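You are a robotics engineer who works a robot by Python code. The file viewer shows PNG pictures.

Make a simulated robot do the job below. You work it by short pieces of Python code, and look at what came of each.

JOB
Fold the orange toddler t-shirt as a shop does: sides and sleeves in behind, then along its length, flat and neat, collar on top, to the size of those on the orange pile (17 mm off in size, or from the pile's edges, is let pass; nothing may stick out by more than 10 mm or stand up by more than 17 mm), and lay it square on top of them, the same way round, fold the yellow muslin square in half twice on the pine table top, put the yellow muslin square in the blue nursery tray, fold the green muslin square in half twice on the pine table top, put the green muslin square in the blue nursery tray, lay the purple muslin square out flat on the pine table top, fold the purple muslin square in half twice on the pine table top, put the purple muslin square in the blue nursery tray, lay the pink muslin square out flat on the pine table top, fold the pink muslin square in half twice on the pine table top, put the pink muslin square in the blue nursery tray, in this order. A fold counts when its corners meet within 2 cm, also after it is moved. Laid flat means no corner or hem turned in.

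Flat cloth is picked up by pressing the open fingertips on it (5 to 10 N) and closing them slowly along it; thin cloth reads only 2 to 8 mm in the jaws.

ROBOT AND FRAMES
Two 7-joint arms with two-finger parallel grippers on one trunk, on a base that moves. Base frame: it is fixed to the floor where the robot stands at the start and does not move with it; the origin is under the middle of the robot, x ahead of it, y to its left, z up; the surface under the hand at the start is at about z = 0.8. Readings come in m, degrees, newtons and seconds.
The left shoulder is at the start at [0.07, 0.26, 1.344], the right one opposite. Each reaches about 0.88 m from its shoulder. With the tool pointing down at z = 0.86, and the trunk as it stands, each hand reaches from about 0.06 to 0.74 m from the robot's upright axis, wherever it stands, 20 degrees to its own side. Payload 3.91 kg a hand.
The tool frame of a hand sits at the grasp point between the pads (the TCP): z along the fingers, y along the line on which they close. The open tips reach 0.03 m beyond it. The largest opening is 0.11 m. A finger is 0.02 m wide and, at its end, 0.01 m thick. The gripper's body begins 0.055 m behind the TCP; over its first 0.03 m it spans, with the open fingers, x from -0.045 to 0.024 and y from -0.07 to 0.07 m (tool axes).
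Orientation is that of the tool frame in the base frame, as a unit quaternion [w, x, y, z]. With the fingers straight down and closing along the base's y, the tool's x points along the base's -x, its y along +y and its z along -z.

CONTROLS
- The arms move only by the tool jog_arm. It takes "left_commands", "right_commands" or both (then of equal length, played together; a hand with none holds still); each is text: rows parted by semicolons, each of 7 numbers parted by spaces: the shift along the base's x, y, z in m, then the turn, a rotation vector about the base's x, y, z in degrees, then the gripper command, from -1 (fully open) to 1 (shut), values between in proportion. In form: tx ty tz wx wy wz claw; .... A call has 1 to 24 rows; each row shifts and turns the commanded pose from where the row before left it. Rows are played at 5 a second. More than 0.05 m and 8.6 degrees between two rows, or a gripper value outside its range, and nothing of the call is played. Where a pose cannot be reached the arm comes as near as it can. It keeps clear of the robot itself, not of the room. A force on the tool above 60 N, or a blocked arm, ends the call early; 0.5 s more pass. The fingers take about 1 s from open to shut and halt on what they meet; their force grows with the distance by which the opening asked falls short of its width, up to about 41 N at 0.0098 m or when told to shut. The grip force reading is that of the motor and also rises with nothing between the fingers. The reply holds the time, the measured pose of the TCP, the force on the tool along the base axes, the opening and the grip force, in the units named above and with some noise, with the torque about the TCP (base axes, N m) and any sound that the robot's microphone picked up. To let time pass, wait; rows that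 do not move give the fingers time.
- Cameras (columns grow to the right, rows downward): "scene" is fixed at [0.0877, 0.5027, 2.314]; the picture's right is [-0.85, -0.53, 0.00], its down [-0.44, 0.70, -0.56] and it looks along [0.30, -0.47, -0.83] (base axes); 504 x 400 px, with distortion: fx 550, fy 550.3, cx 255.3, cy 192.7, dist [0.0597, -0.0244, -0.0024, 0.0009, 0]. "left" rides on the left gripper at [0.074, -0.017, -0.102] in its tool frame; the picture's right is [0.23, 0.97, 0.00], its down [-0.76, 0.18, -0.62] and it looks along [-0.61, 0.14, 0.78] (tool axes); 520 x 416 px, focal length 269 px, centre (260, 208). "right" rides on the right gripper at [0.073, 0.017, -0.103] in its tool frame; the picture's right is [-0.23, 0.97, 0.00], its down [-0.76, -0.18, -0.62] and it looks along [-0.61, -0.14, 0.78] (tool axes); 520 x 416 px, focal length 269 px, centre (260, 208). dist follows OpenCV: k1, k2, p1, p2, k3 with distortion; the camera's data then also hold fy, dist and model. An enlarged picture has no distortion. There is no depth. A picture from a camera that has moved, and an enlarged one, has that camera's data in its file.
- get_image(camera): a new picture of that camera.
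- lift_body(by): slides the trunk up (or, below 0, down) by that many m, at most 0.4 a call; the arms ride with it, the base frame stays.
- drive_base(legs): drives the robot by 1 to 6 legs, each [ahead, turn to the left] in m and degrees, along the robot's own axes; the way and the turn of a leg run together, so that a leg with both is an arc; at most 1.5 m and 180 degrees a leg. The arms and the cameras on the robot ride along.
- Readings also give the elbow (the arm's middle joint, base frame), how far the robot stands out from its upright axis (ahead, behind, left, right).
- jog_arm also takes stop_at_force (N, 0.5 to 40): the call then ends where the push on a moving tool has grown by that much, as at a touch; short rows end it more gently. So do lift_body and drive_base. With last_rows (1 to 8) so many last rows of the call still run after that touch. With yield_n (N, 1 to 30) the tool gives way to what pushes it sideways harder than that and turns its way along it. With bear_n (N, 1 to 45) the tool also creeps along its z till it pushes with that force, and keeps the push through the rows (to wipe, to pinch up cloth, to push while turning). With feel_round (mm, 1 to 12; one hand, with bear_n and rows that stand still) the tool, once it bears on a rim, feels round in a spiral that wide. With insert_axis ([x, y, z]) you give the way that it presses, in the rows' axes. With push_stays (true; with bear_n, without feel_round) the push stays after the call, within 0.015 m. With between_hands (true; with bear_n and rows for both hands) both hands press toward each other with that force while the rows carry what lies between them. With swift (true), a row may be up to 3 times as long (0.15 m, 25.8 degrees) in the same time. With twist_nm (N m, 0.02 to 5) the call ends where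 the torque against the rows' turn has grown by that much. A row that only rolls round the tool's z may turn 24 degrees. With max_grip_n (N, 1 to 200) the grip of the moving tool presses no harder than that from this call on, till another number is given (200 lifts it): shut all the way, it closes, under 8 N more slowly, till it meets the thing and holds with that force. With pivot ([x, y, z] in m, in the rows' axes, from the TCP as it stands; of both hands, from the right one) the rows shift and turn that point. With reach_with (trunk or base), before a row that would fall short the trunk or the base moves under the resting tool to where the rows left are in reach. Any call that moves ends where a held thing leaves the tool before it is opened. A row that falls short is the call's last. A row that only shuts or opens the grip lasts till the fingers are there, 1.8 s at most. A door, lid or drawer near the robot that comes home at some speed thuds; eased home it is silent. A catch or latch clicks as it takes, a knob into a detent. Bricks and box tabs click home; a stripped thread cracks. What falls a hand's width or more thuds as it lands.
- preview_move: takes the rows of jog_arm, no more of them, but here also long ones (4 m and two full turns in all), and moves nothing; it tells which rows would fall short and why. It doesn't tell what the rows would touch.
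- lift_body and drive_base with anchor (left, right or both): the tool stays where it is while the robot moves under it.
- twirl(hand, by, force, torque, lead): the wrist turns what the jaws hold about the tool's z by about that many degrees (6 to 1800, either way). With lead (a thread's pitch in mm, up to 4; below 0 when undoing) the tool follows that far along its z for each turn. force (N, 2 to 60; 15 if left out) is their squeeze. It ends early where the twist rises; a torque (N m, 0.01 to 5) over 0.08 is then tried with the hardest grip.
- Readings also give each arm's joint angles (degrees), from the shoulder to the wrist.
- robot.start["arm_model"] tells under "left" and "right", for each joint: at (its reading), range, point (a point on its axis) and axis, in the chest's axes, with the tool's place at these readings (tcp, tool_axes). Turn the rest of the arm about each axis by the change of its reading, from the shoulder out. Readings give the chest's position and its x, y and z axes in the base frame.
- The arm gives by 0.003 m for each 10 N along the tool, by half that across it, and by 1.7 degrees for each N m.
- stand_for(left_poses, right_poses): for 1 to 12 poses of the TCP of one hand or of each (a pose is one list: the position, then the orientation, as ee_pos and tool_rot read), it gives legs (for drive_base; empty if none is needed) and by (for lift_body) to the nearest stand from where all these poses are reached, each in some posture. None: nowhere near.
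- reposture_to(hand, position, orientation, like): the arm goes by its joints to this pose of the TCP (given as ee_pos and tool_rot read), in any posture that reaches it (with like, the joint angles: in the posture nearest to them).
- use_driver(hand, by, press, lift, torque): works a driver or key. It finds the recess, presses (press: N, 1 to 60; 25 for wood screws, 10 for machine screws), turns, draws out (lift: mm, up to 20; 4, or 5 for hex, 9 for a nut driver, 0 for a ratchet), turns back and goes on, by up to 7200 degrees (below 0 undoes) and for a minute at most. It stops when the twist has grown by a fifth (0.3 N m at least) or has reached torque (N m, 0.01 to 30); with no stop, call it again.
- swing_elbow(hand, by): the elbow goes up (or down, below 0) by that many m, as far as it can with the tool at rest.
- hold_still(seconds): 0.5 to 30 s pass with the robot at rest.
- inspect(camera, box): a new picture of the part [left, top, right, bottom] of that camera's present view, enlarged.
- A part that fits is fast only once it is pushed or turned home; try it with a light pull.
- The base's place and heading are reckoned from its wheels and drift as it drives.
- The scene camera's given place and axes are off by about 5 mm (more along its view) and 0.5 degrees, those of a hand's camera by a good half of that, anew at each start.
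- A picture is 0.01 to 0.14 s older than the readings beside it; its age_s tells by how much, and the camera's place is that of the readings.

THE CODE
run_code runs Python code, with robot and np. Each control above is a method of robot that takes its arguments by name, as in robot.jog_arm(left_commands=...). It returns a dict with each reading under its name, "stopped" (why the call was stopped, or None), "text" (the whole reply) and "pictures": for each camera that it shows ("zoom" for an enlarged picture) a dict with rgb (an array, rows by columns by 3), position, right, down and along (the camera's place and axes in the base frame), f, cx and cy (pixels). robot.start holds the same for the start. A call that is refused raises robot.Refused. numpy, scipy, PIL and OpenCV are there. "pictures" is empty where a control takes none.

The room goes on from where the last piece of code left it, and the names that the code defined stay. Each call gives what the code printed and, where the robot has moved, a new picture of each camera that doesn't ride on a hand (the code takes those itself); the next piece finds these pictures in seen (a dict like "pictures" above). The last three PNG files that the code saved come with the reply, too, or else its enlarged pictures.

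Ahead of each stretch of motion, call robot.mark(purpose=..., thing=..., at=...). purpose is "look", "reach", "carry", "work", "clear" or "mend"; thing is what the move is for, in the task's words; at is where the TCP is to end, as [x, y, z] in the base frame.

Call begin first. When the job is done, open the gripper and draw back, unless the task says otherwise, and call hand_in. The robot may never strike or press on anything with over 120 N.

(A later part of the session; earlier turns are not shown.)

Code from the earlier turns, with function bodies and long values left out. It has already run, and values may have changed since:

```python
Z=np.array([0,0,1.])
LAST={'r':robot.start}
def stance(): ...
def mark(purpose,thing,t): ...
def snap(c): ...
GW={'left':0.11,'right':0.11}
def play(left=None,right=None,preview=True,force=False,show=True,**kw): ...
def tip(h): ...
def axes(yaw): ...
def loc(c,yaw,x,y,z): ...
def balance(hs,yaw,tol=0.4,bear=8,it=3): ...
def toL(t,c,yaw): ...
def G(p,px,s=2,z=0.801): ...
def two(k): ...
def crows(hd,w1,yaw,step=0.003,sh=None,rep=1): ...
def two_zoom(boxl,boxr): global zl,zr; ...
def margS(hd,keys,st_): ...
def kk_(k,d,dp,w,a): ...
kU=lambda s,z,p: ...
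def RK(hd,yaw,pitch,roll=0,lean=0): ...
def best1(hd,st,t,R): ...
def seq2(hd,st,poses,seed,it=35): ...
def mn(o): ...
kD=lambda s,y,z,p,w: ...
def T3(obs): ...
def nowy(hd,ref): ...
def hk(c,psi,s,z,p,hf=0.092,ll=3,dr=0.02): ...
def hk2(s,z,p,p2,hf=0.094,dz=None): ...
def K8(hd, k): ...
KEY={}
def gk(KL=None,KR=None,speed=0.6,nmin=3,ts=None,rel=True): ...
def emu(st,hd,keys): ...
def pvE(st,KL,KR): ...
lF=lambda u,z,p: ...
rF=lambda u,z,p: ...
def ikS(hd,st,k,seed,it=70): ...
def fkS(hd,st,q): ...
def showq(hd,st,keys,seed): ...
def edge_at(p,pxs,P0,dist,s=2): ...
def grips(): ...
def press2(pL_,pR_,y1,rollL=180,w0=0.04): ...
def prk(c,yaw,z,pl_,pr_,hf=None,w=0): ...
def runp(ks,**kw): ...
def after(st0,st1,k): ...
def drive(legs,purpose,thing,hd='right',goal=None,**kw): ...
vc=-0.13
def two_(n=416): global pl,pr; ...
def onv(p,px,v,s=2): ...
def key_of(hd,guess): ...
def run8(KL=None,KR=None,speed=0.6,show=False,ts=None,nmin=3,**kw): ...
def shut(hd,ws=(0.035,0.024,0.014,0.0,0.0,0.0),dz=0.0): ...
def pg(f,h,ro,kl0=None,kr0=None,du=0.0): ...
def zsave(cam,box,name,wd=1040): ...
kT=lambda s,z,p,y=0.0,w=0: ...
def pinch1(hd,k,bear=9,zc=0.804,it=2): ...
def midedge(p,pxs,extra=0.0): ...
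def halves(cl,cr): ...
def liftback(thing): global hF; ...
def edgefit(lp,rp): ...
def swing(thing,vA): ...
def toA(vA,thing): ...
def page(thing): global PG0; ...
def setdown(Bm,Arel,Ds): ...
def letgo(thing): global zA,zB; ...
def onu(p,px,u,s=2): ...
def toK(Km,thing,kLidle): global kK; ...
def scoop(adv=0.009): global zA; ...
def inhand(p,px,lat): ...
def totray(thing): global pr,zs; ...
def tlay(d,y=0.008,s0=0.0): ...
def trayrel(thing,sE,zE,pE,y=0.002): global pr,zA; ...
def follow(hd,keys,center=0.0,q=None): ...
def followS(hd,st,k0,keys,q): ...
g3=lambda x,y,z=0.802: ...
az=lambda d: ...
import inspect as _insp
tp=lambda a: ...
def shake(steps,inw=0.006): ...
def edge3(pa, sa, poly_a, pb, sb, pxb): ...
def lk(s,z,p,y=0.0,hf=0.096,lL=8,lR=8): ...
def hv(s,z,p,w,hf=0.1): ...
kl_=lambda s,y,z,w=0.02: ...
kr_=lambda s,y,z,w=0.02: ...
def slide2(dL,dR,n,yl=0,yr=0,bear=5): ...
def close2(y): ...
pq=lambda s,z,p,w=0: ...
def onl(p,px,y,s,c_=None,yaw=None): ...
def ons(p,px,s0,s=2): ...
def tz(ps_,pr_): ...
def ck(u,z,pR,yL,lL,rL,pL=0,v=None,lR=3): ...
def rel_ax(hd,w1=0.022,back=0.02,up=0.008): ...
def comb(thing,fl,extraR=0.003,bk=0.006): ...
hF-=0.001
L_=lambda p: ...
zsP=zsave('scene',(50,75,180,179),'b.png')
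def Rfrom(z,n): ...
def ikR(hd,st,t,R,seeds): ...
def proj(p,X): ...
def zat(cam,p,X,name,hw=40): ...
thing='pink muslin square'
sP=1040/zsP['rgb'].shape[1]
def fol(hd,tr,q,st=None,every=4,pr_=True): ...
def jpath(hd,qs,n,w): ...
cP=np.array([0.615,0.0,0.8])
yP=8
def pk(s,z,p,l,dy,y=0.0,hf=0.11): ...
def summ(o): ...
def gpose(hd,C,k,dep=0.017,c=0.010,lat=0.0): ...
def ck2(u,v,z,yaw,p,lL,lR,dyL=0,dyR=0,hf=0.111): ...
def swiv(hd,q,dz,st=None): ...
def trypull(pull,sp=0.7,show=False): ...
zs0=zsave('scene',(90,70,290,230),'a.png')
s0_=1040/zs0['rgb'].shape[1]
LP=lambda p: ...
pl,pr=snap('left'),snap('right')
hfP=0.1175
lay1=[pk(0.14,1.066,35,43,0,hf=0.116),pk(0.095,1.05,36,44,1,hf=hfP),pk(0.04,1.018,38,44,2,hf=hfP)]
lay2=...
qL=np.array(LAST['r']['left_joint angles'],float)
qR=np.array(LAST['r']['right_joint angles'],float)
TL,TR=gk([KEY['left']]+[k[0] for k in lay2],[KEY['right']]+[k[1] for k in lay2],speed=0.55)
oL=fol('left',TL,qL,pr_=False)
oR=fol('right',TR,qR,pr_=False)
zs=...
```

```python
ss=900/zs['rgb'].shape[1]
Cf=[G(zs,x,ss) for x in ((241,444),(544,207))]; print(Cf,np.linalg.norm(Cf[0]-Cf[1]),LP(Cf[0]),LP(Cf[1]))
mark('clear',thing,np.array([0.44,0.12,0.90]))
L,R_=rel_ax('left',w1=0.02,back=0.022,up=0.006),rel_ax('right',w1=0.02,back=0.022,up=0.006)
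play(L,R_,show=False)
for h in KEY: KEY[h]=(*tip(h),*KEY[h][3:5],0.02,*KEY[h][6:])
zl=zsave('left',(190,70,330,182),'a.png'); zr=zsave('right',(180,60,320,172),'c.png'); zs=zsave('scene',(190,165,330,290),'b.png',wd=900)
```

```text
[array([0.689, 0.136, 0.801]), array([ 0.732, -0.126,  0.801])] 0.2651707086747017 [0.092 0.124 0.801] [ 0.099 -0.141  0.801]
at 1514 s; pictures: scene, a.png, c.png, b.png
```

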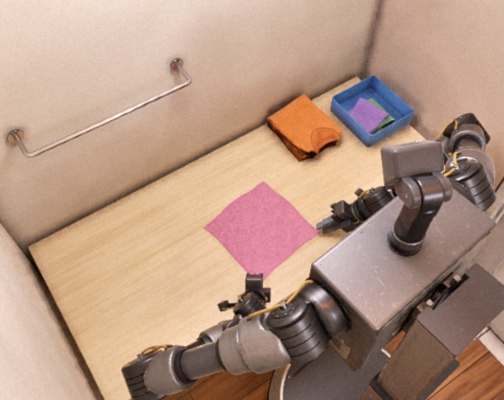

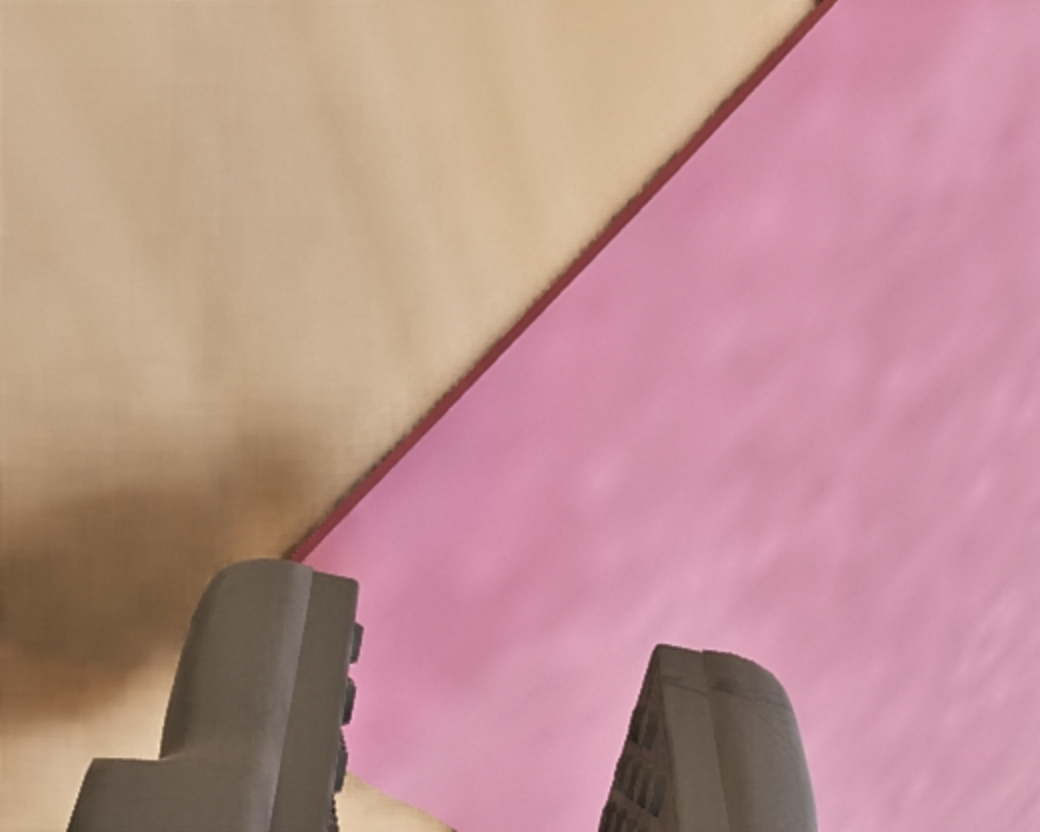

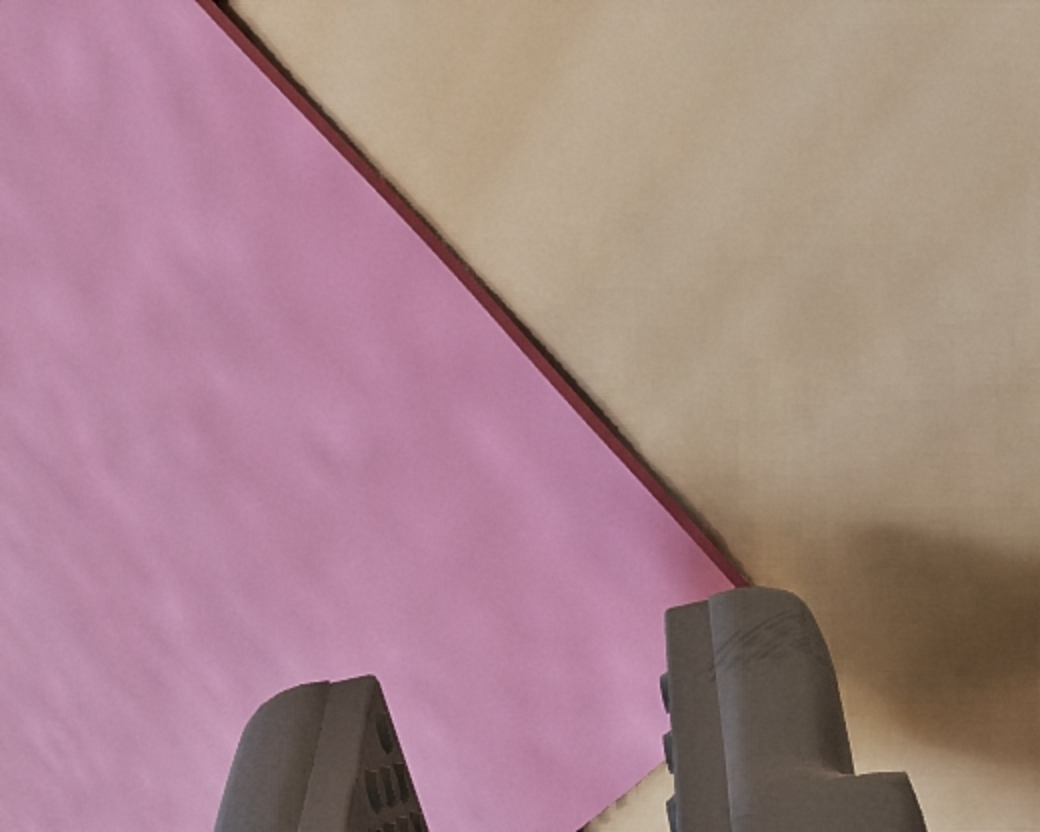

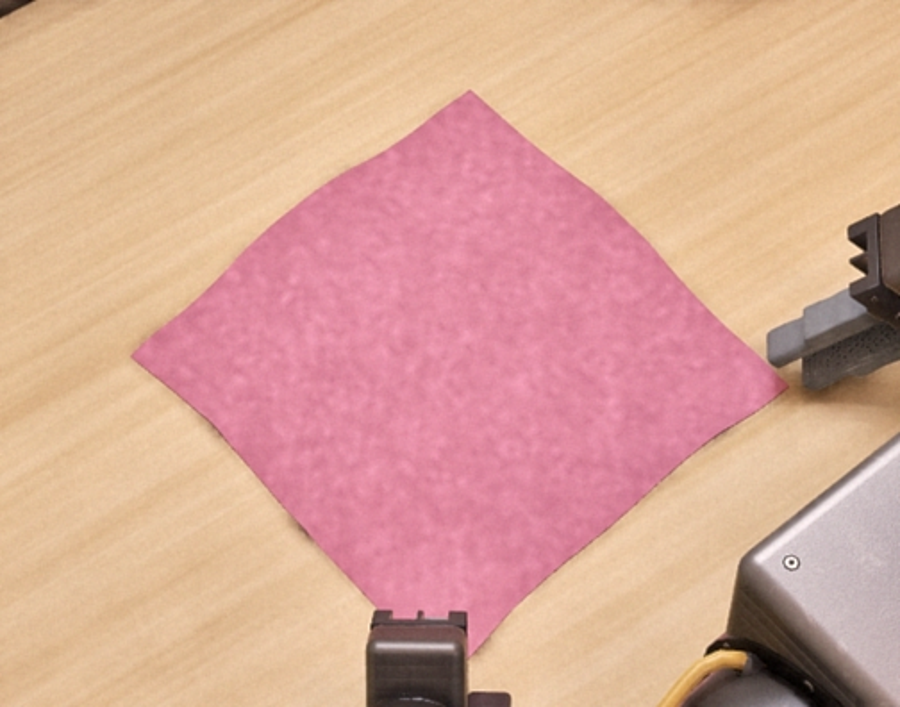

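```python
ss=900/zs['rgb'].shape[1]
C4=[G(zs,x,ss) for x in ((131,356),(470,90),(788,386))]; print(np.round(C4,3),np.linalg.norm(C4[1]-C4[2]))
eL=[G(zs,x,ss) for x in ((131,356),(220,428),(305,530),(375,607))]; eR=[G(zs,x,ss) for x in ((470,90),(600,195),(680,280),(788,386))]
print([LP(x) for x in eL],[LP(x) for x in eR])
y1=8.0
hl=loc(cP,yP,-0.039,0.112,0.89); hr=loc(cP,yP,-0.033,-0.124,0.89)
KL=[(0.45,0.125,0.875,-24,30,0.028,3,30),(0.53,0.115,0.895,-2,8,0.036,1,120),(*hl,y1,0,0.04,0,180)]
KR=[(0.49,-0.155,0.875,40,30,0.028,3,0),(0.565,-0.14,0.895,17,8,0.036,1,0),(*hr,y1,0,0.04,0,0)]
qL=np.array(LAST['r']['left_joint angles'],float); qR=np.array(LAST['r']['right_joint angles'],float)
TL,TR=gk([KEY['left']]+KL,[KEY['right']]+KR,speed=0.9); oL=fol('left',TL,qL,pr_=False); oR=fol('right',TR,qR,pr_=False); print(len(TL),summ(oL)); print(summ(oR))
if max(x[2][3][1] for x in oL)<0.55 and min(x[2][3][1] for x in oR)>-0.625:
    mark('reach',thing,hl-Z*0.06)
    run8(KL,KR,speed=0.9,show=True); two_(416)
```

```text
[[ 0.689  0.136  0.801]
 [ 0.733 -0.126  0.801]
 [ 0.467 -0.158  0.801]] 0.26826270406894576
[array([0.092, 0.124, 0.801]), array([0.024, 0.117, 0.801]), array([-0.056,  0.123,  0.801]), array([-0.116,  0.126,  0.801])] [array([ 0.099, -0.141,  0.801]), array([-0.006, -0.146,  0.801]), array([-0.079, -0.14 ,  0.801]), array([-0.169, -0.136,  0.801])]
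25 elb v 0.227..0.501 zmin 1.07 | wrist v max 0.205 zmin 0.99 | e 0.000 | margin 0 | end [ 111.   -1. -147.  105.  -30.    8.  -78.]
elb v -0.572..-0.331 zmin 1.09 | wrist v max -0.127 zmin 0.99 | e 0.000 | margin 5 | end [  97.   14. -120.  101.  -61.    2.   83.]
t=1520.2 stance [ 0.092 -0.048  5.686  1.269]
  l p [0.56  0.105 0.92 ] z [-0.  0. -1.] x [ 0.14 -0.99 -0.  ] w 0.0397 g 0.1 F [ 1.3  0.3 -0.5] q [ 102    8 -128  103  -52    4  -85] elb [0.5  0.28 1.33]
  r p [ 0.6   -0.127  0.92 ] z [ 0.  0. -1.] x [ 0.14 -0.99 -0.  ] w 0.0397 g 0.1 F [-0.6  0.3  0.2] q [  97   15 -120  101  -61    1   82] elb [ 0.56 -0.33  1.3 ]
at 1520 s; pictures: scene, a.png, c.png
```

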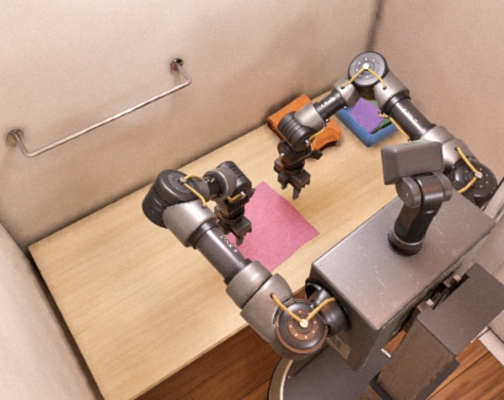

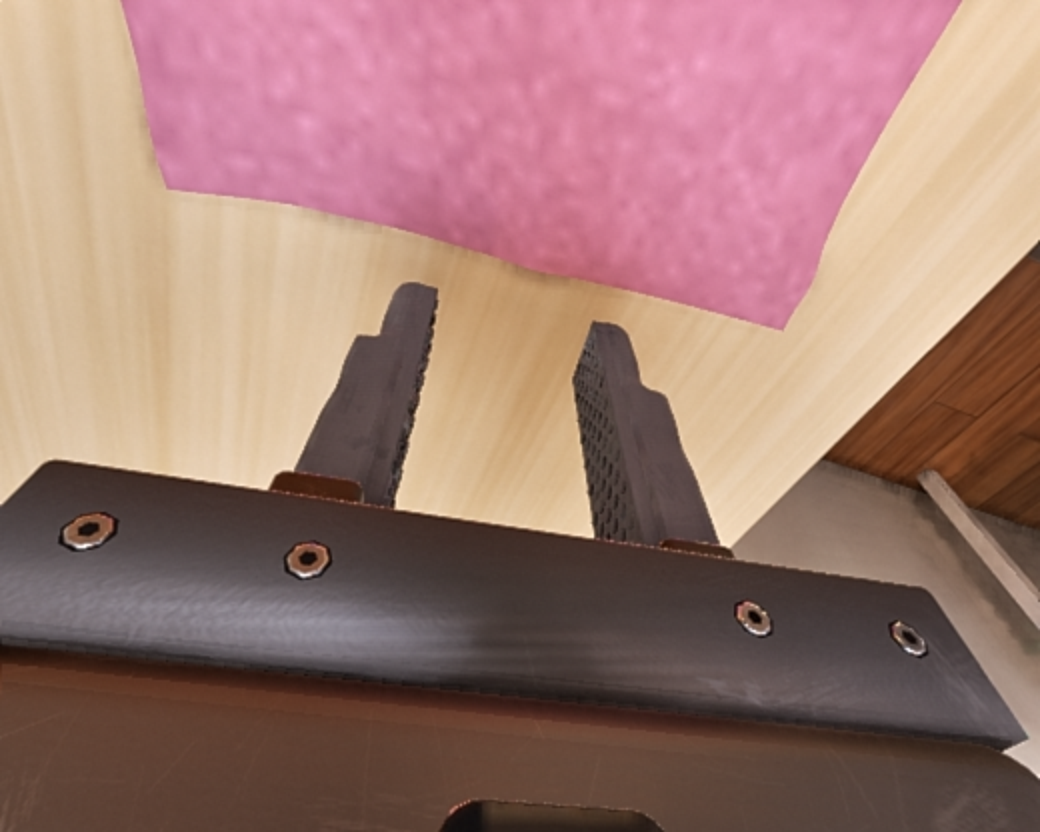

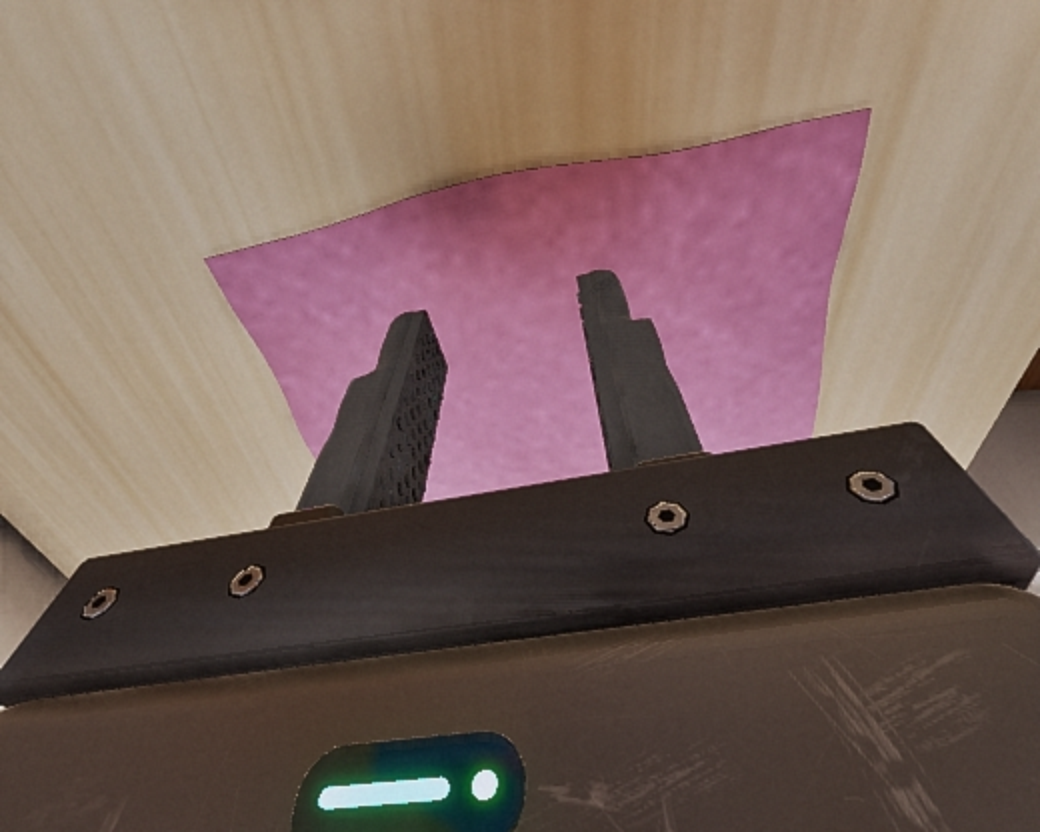

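```python
mL=midedge(pl,[(166,188),(230,195),(300,206),(390,228),(470,251),(530,270),(600,284),(700,309),(783,330)])
mR=midedge(pr,[(204,259),(300,235),(370,211),(450,186),(520,171),(600,161),(680,150),(780,127),(871,108)])
print(mL,mR,np.linalg.norm(mL-mR),np.degrees(np.arctan2(*(mL-mR)[[1,0]]))-90)
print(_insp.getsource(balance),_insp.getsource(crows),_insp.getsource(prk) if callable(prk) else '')
```

```text
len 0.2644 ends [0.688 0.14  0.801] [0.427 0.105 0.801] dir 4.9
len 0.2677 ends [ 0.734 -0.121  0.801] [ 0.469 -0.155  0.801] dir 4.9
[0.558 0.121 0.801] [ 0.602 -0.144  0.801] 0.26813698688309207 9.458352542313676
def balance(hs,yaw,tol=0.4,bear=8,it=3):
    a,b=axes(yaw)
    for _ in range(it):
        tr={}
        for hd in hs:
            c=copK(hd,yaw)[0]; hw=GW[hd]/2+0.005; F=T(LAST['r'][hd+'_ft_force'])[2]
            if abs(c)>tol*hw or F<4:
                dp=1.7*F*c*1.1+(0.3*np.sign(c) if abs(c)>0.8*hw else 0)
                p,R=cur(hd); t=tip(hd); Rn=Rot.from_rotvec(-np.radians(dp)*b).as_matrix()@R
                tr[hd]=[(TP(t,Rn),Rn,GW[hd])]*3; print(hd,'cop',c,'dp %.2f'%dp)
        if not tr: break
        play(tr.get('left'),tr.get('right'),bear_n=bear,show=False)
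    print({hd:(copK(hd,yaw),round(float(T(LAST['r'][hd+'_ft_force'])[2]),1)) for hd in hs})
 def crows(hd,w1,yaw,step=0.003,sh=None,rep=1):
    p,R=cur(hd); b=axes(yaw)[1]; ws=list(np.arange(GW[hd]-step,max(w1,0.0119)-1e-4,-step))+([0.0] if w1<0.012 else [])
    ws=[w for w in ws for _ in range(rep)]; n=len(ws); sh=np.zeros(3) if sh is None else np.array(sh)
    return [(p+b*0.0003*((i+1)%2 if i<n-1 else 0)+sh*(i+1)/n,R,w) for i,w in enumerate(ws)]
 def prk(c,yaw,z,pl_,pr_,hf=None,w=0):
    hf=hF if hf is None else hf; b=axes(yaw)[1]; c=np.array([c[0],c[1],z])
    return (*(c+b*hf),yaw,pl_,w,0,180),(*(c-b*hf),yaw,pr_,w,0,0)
at 1520 s; pictures: none, as the robot has not moved
```

```python
y1=7.5; b=axes(y1)[1]
pL_=mL-b*0.0135; pR_=mR+b*0.0135
mark('reach',thing,pL_+Z*0.03)
press2(pL_,pR_,y1)
two_(300); print(tip('left'),tip('right'))
```

```text
left cop -0.0358 dp -1.10
{'left': (array([0.002, 0.001]), 10.5), 'right': (array([-0.003, -0.011]), 8.2)}
[0.56  0.107 0.801] [ 0.601 -0.13   0.802]
at 1524 s; pictures: scene, a.png, c.png
```

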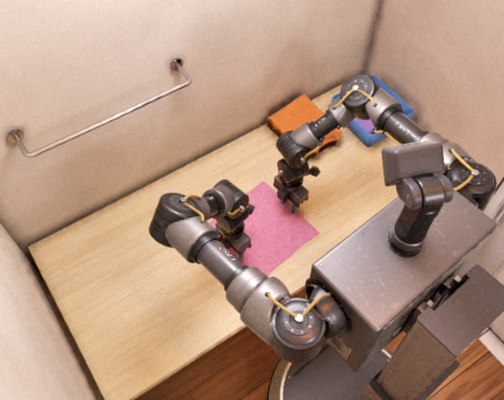

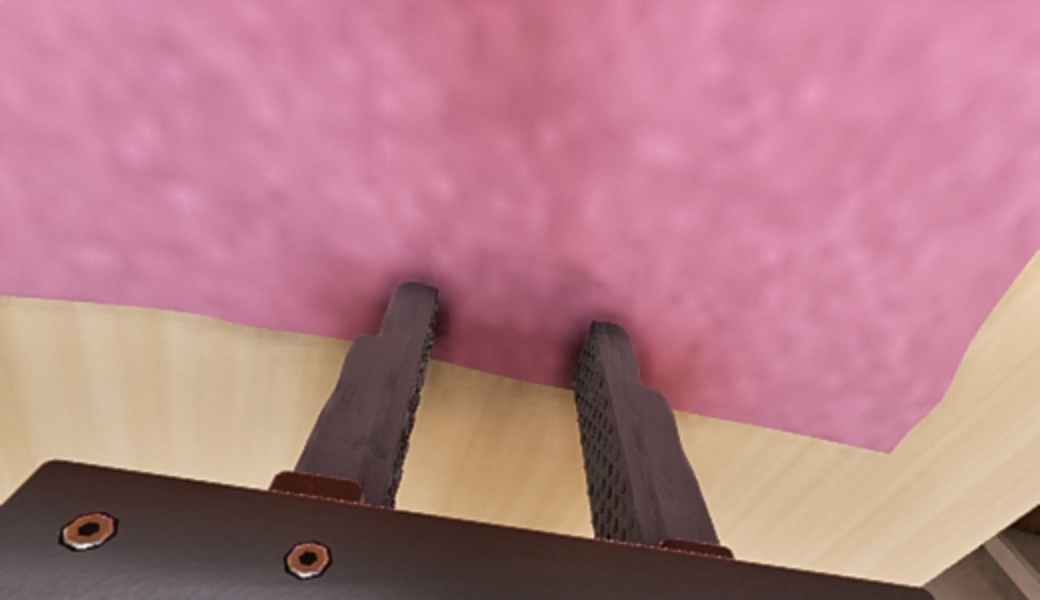

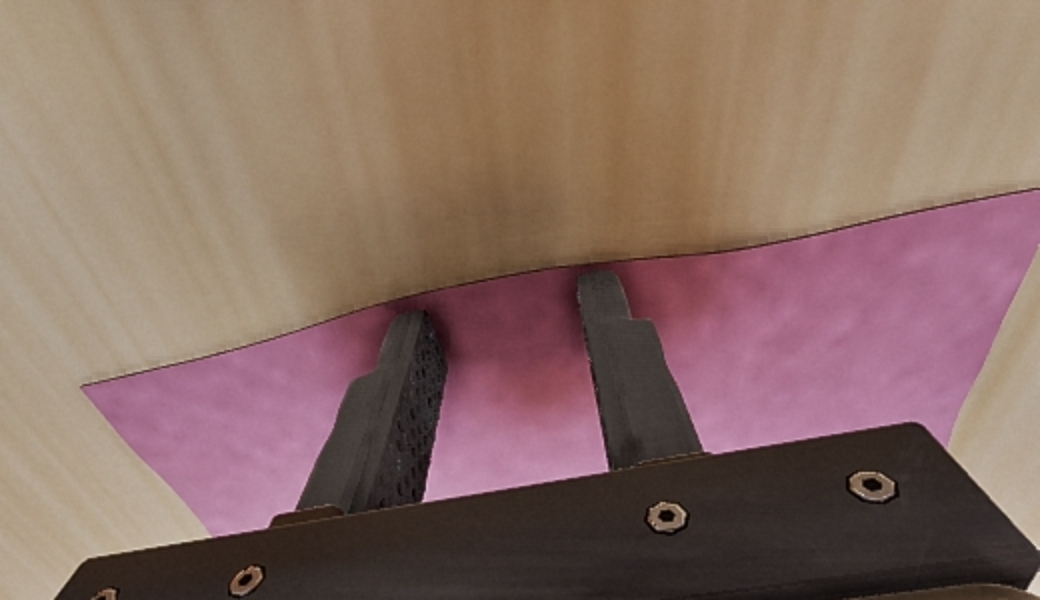

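```python
a1=toL(G(pl,(890,453)),tip('left'),y1); a2=toL(G(pr,(80,386)),tip('right'),y1); print(a1,a2, -0.2644/2,0.2677/2)
if abs(a1[0]+0.1322)<0.003 and abs(a2[0]-0.1338)<0.003:
    mark('work',thing,pL_+Z*0.03)
    close2(y1); two_(300)
```

```text
[-0.132  0.015  0.801] [ 0.133 -0.009  0.801] -0.1322 0.13385
{'left': (0.0023, 41.5), 'right': (0.0029, 7.3)}
at 1537 s; pictures: scene, a.png, c.png
```

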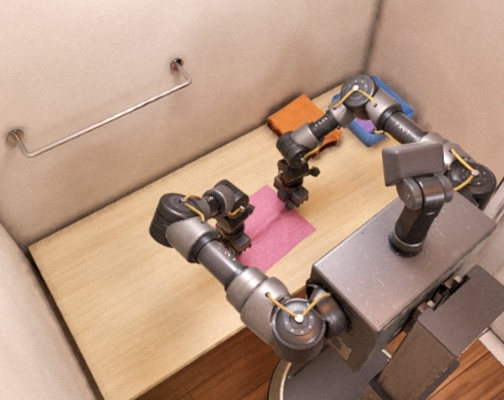

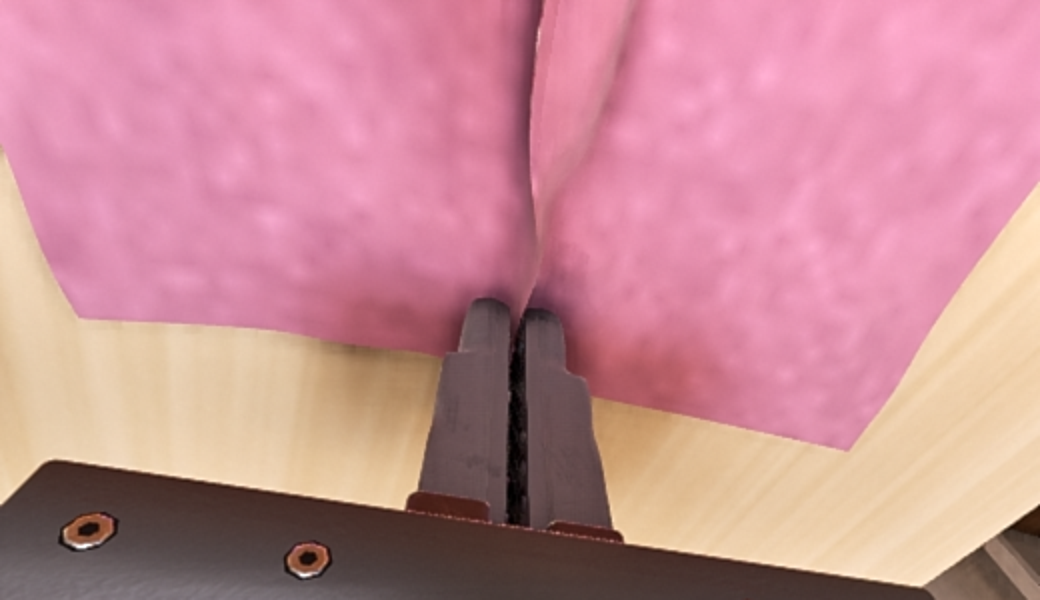

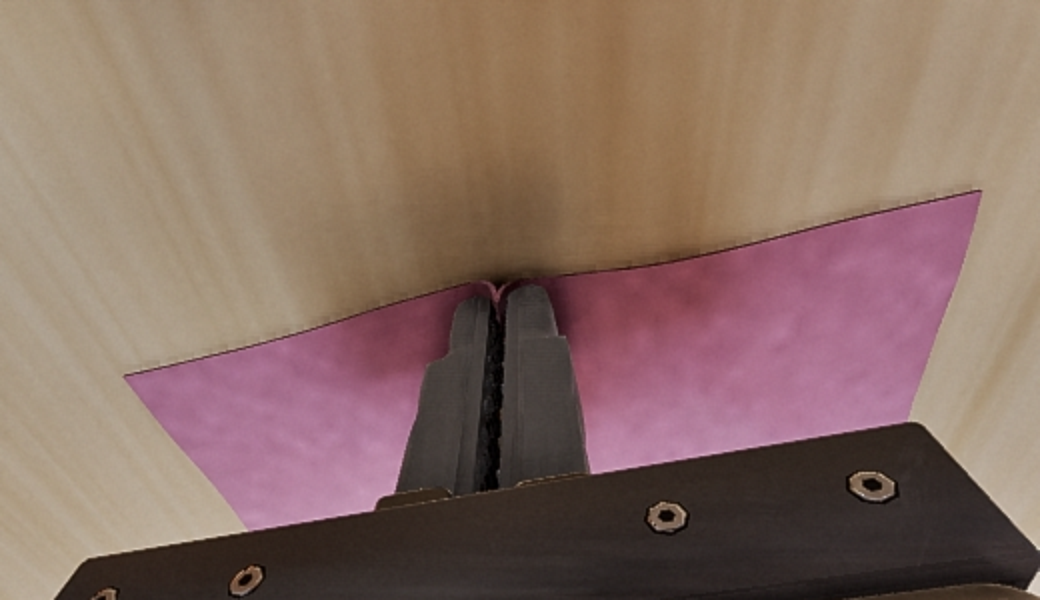

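```python
print(halves([(77,317),(850,450)],[(124,376),(982,190)]))
print(grips(),GW,stance())
def liftback2(thing,dry=False):
    global hF
    hF=np.linalg.norm((tip('left')-tip('right'))[:2])/2; c1=(tip('left')+tip('right'))/2; print('hF',hF)
    KEY['left']=(*tip('left'),y1,0,0,0,180); KEY['right']=(*tip('right'),y1,0,0,0,0)
    s0=stance(); dth=-30.35-s0[2]; dl=-0.043; ch=dl*np.sinc(np.radians(dth)/2/np.pi); am=np.radians(s0[2]+dth/2); s1=(s0[0]+ch*np.cos(am),s0[1]+ch*np.sin(am),-30.35,s0[3]); print(np.round(s1,3))
    g=after(s1,s0,(0.345,vc-0.01,0.95,-0.6)); cm=(c1[:2]+np.array(g[:2]))/2; print(np.round(g,3))
    ks=[prk(c1,y1,0.83,0,0),prk(c1[:2]*0.92+np.array(g[:2])*0.08,y1+0.1*(g[3]-y1),0.895,-3,-2),prk(cm,(y1+g[3])/2,0.95,-13,-7),prk(g,g[3],0.95,-25,-13)]
    if dry:
        TL,TR=gk([KEY['left']]+[k[0] for k in ks],[KEY['right']]+[k[1] for k in ks],speed=0.55)
        for hd,t in (('left',TL),('right',TR)):
            o=fol(hd,t,LAST['r'][hd+'_joint angles'],pr_=False); print(summ(o), 'elbow after',fkS(hd,s1,o[-1][0])[2][3].round(3))
        return
    mark('work',thing,np.array(ks[-1][0][:3])+Z*0.03)
    if runp(ks,speed=0.55) is None: return
    print(grips())
    if min(v[0] for v in grips().values())<0.0018: two_(300); return
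    drive([[dl,float(dth)]],'work',thing,goal=s1); print(tip('left'),tip('right'),grips())
    two_(300)
vc=-0.164
liftback2(thing,dry=True)
```

```text
L [array([0.111, 0.019]), array([-0.118,  0.017])]
R [array([ 0.117, -0.009]), array([-0.117, -0.009])]
[np.float64(-0.0037500000000000033), np.float64(0.0001500000000000043)]
{'left': (0.0023, 41.5), 'right': (0.0029, 7.3)} {'left': 0.0, 'right': 0.0} (np.float64(0.08987956453457205), np.float64(-0.04821072369375612), np.float64(5.681012371247303), np.float64(1.2676))
hF 0.11996854705018498
[  0.049  -0.039 -30.35    1.268]
[ 0.409  0.017  0.95  35.431]
elb v 0.287..0.410 zmin 1.24 | wrist v max 0.169 zmin 1.03 | e 0.000 | margin 5 | end [  97.   29. -113.  139.  -55.    7.  -44.] elbow after [0.617 0.114 1.296]
elb v -0.332..-0.259 zmin 1.24 | wrist v max -0.052 zmin 1.03 | e 0.000 | margin 16 | end [ 103.    4. -113.  112.  -68.   16.   76.] elbow after [ 0.302 -0.483  1.338]
at 1537 s; pictures: none, as the robot has not moved
```

```python
liftback2(thing)
```

```text
hF 0.11996854705018498
[  0.049  -0.039 -30.35    1.268]
[ 0.409  0.017  0.95  35.431]
{'left': (0.0023, 40.4), 'right': (0.0029, 7.2)}
t=1543.5 stance [  0.051  -0.038 -30.647   1.268]
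  l p [ 0.36  -0.053  0.973] z [-0.43  0.   -0.9 ] x [-0.01 -1.    0.  ] w 0.0023 g 40.9 F [ 1.4 -0.8 -0.8] q [  96   29 -113  139  -54    6  -44] elb [0.62 0.11 1.29]
  r p [ 0.35  -0.295  0.975] z [-0.23 -0.   -0.97] x [-0.02 -1.    0.01] w 0.0029 g 7.1 F [-0.2  0.7  0. ] q [ 102    4 -113  111  -69   16   76] elb [ 0.3  -0.48  1.33]
None
[ 0.347 -0.053  0.945] [ 0.343 -0.295  0.945] {'left': (0.0023, 40.9), 'right': (0.0029, 7.1)}
at 1544 s; pictures: scene, a.png, c.png
```

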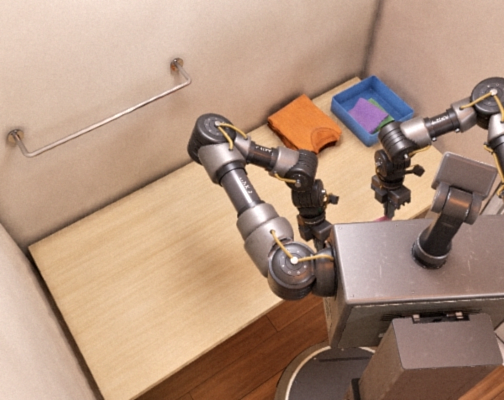

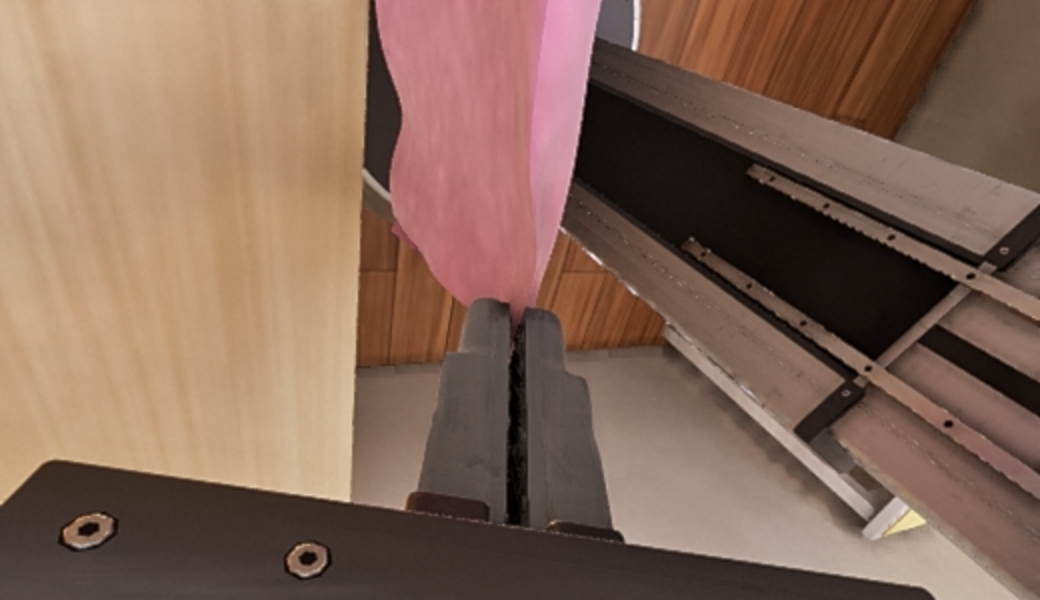

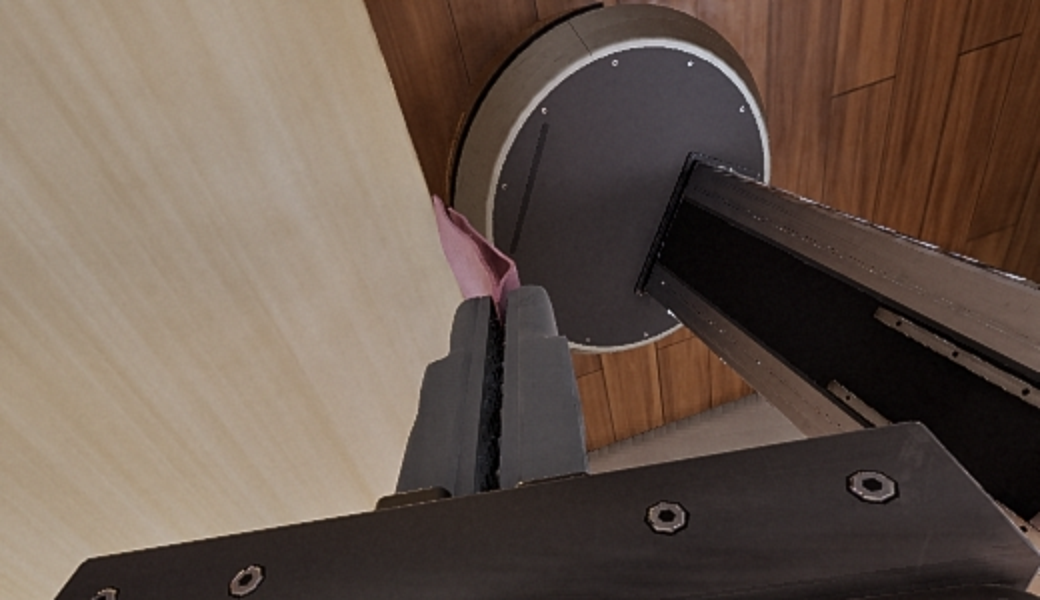

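```python
uE,ye=edgefit([(367,10),(360,200),(351,480)],[(365,5),(390,78),(424,180)]); print(uE,ye)
hF-=0.001
comb(thing,0.114,extraR=0.0035)
two_(300); prB=pr; zB0=zsave('right',(340,10,460,106),'b.png'); sB0=2
```

```text
[[0.352, -0.1078], [0.3523, -0.036], [0.3523, 0.1515], [0.3513, -0.3755], [0.3513, -0.3498], [0.3518, -0.3072]]
0.3539289118418377 -0.10947928665987744
t=1548.9 stance [  0.051  -0.039 -30.627   1.269]
  l p [ 0.468 -0.044  0.831] z [-0.71 -0.   -0.71] x [ 0. -1.  0.] w 0.0023 g 41.3 F [ 1.2 -0.9 -0.6] q [  79   32 -123   93  -51   34  -90] elb [0.61 0.14 1.19]
  r p [ 0.459 -0.283  0.839] z [-0.3   0.   -0.95] x [-0. -1. -0.] w 0.0029 g 6.4 F [-0.4  0.7  0.1] q [  84  -16 -127   59  -68   25   46] elb [ 0.35 -0.37  1.21]
{'left': (0.0023, 41.3), 'right': (0.0029, 6.4)}
at 1549 s; pictures: scene, a.png, c.png, b.png
```

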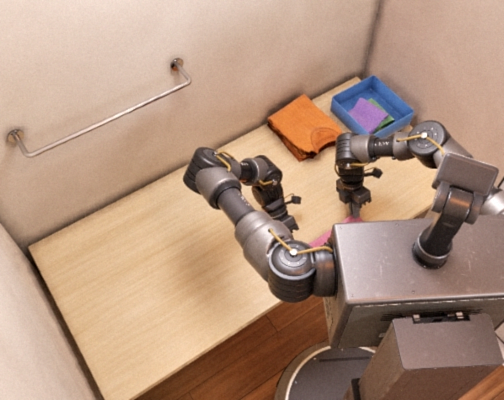

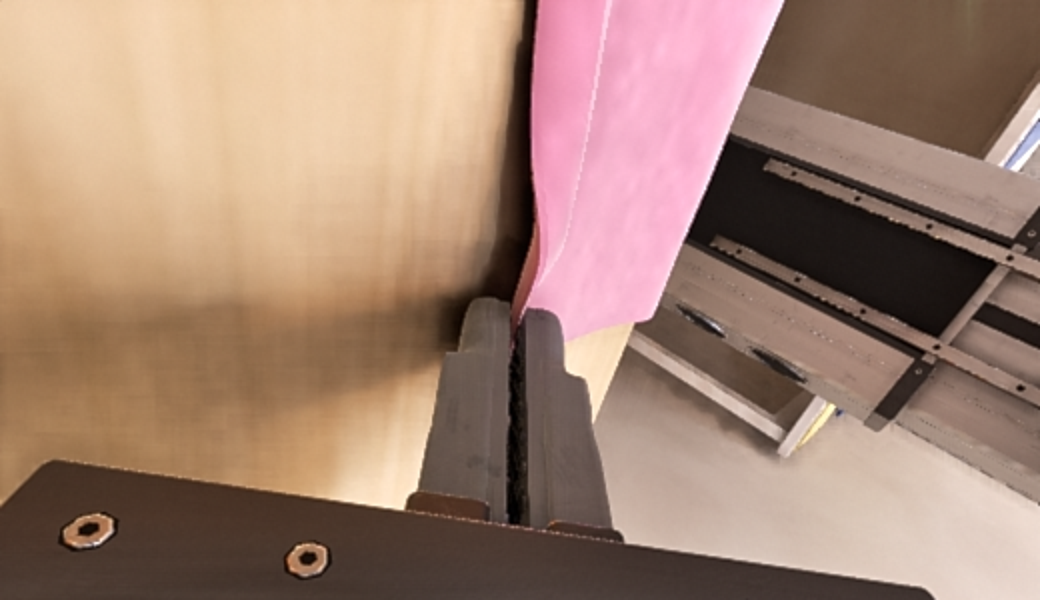

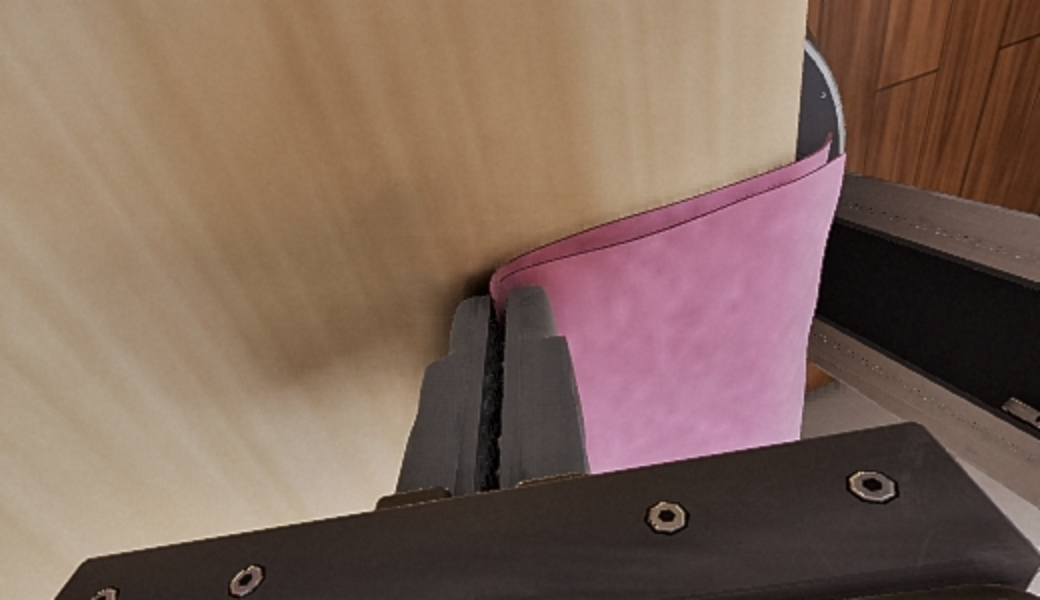

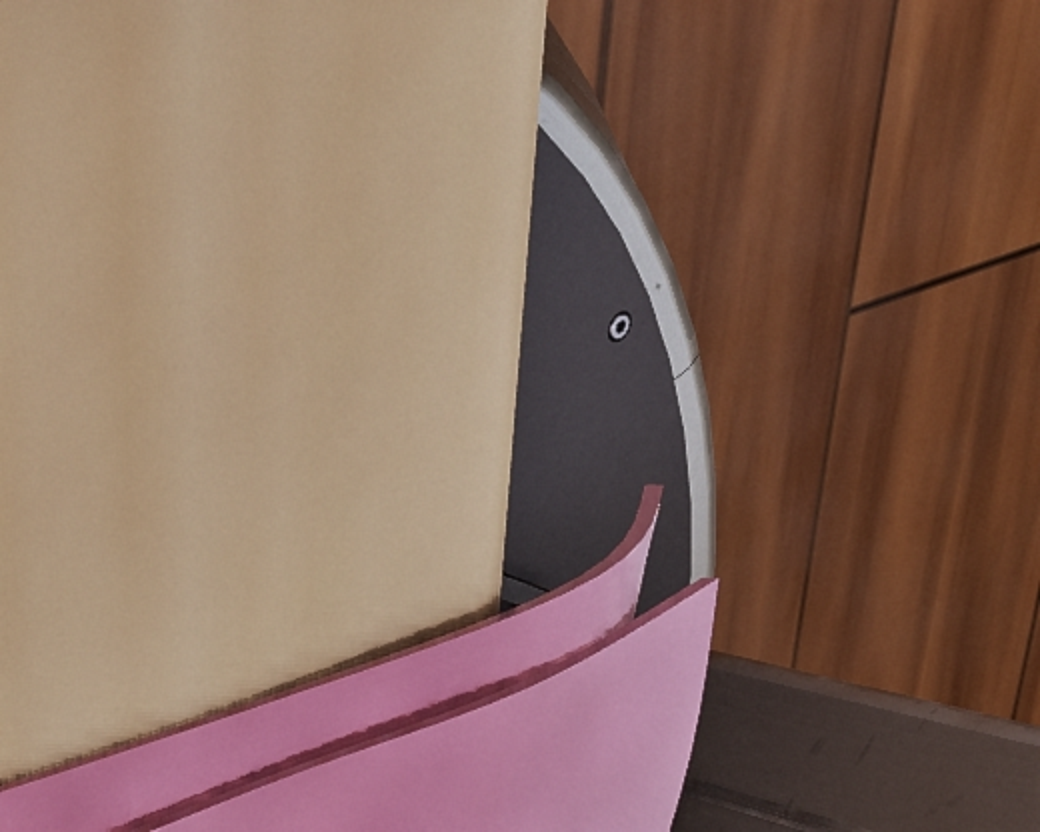

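```python
print('edges',[G(pr,x,2,z).round(4) for x,z in (((600,226),0.802),((790,164),0.802),((640,238),0.805),((790,181),0.805))])
for v_ in (-0.300,-0.303): print('low',onv(zB0,(653,487),v_).round(4),onv(zB0,(610,562),v_).round(4))
for v_ in (-0.293,-0.296): print('top',onv(zB0,(710,580),v_).round(4))
print('hem top',[G(pr,x,2,0.803).round(3) for x in ((820,260),(808,340),(801,436))])
print('left',[G(pl,x,2,z).round(3) for x,z in (((651,319),0.803),((651,319),0.795),((600,331),0.805),((700,205),0.80),((780,8),0.80))])
print(tip('left'),tip('right'))
zL=zsave('left',(280,120,360,184),'a.png')
```

```text
edges [array([ 0.417, -0.298,  0.802]), array([ 0.356, -0.297,  0.802]), array([ 0.406, -0.292,  0.805]), array([ 0.358, -0.293,  0.805])]
low [ 0.34  -0.3    0.798] [ 0.352 -0.3    0.808]
low [ 0.347 -0.303  0.806] [ 0.359 -0.303  0.816]
top [ 0.336 -0.293  0.8  ]
top [ 0.343 -0.296  0.807]
hem top [array([ 0.343, -0.263,  0.803]), array([ 0.344, -0.232,  0.803]), array([ 0.342, -0.184,  0.803])]
left [array([ 0.348, -0.025,  0.803]), array([ 0.33 , -0.017,  0.795]), array([ 0.389, -0.03 ,  0.805]), array([ 0.341, -0.071,  0.8  ]), array([ 0.344, -0.132,  0.8  ])]
[ 0.446 -0.045  0.81 ] [ 0.45  -0.283  0.81 ]
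at 1549 s; pictures: a.png
```

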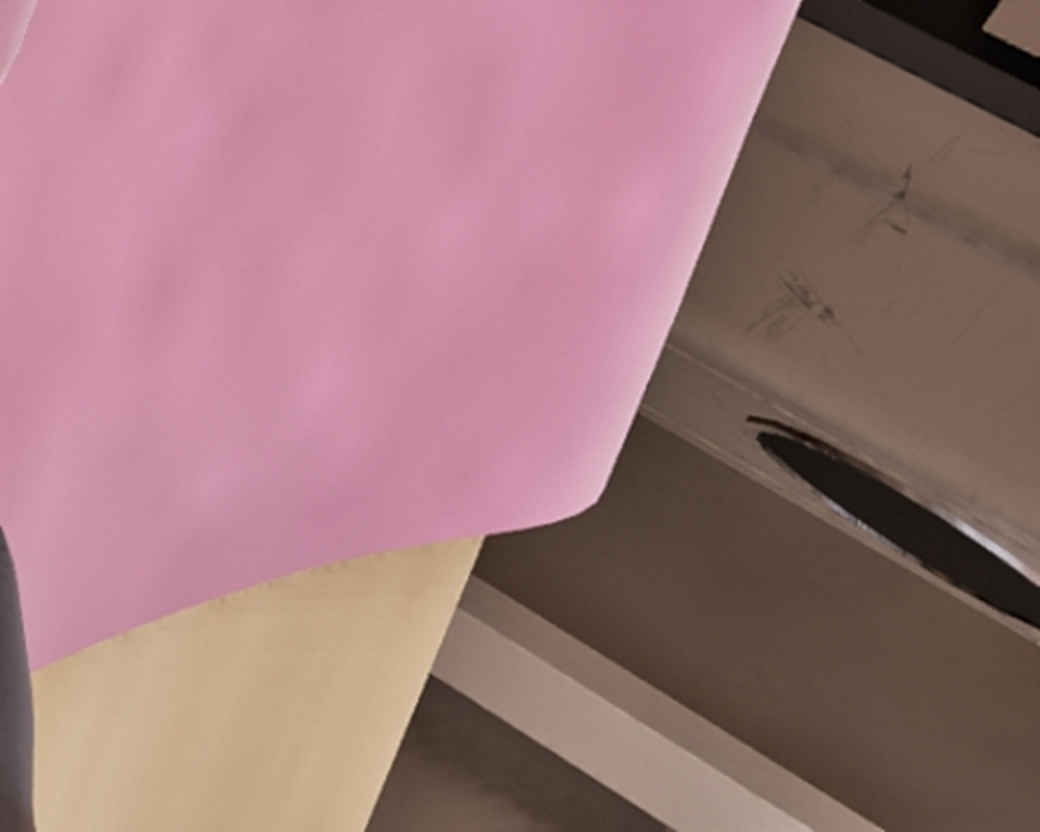

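```python
k=KEY['right']; run8(None,[(k[0]+0.0045,*k[1:])],speed=0.3)
two_(300); prB=pr; zB1=zB0; zB0=zsave('right',(340,10,460,106),'b.png')
```

```text
at 1550 s; pictures: scene, a.png, c.png, b.png
```

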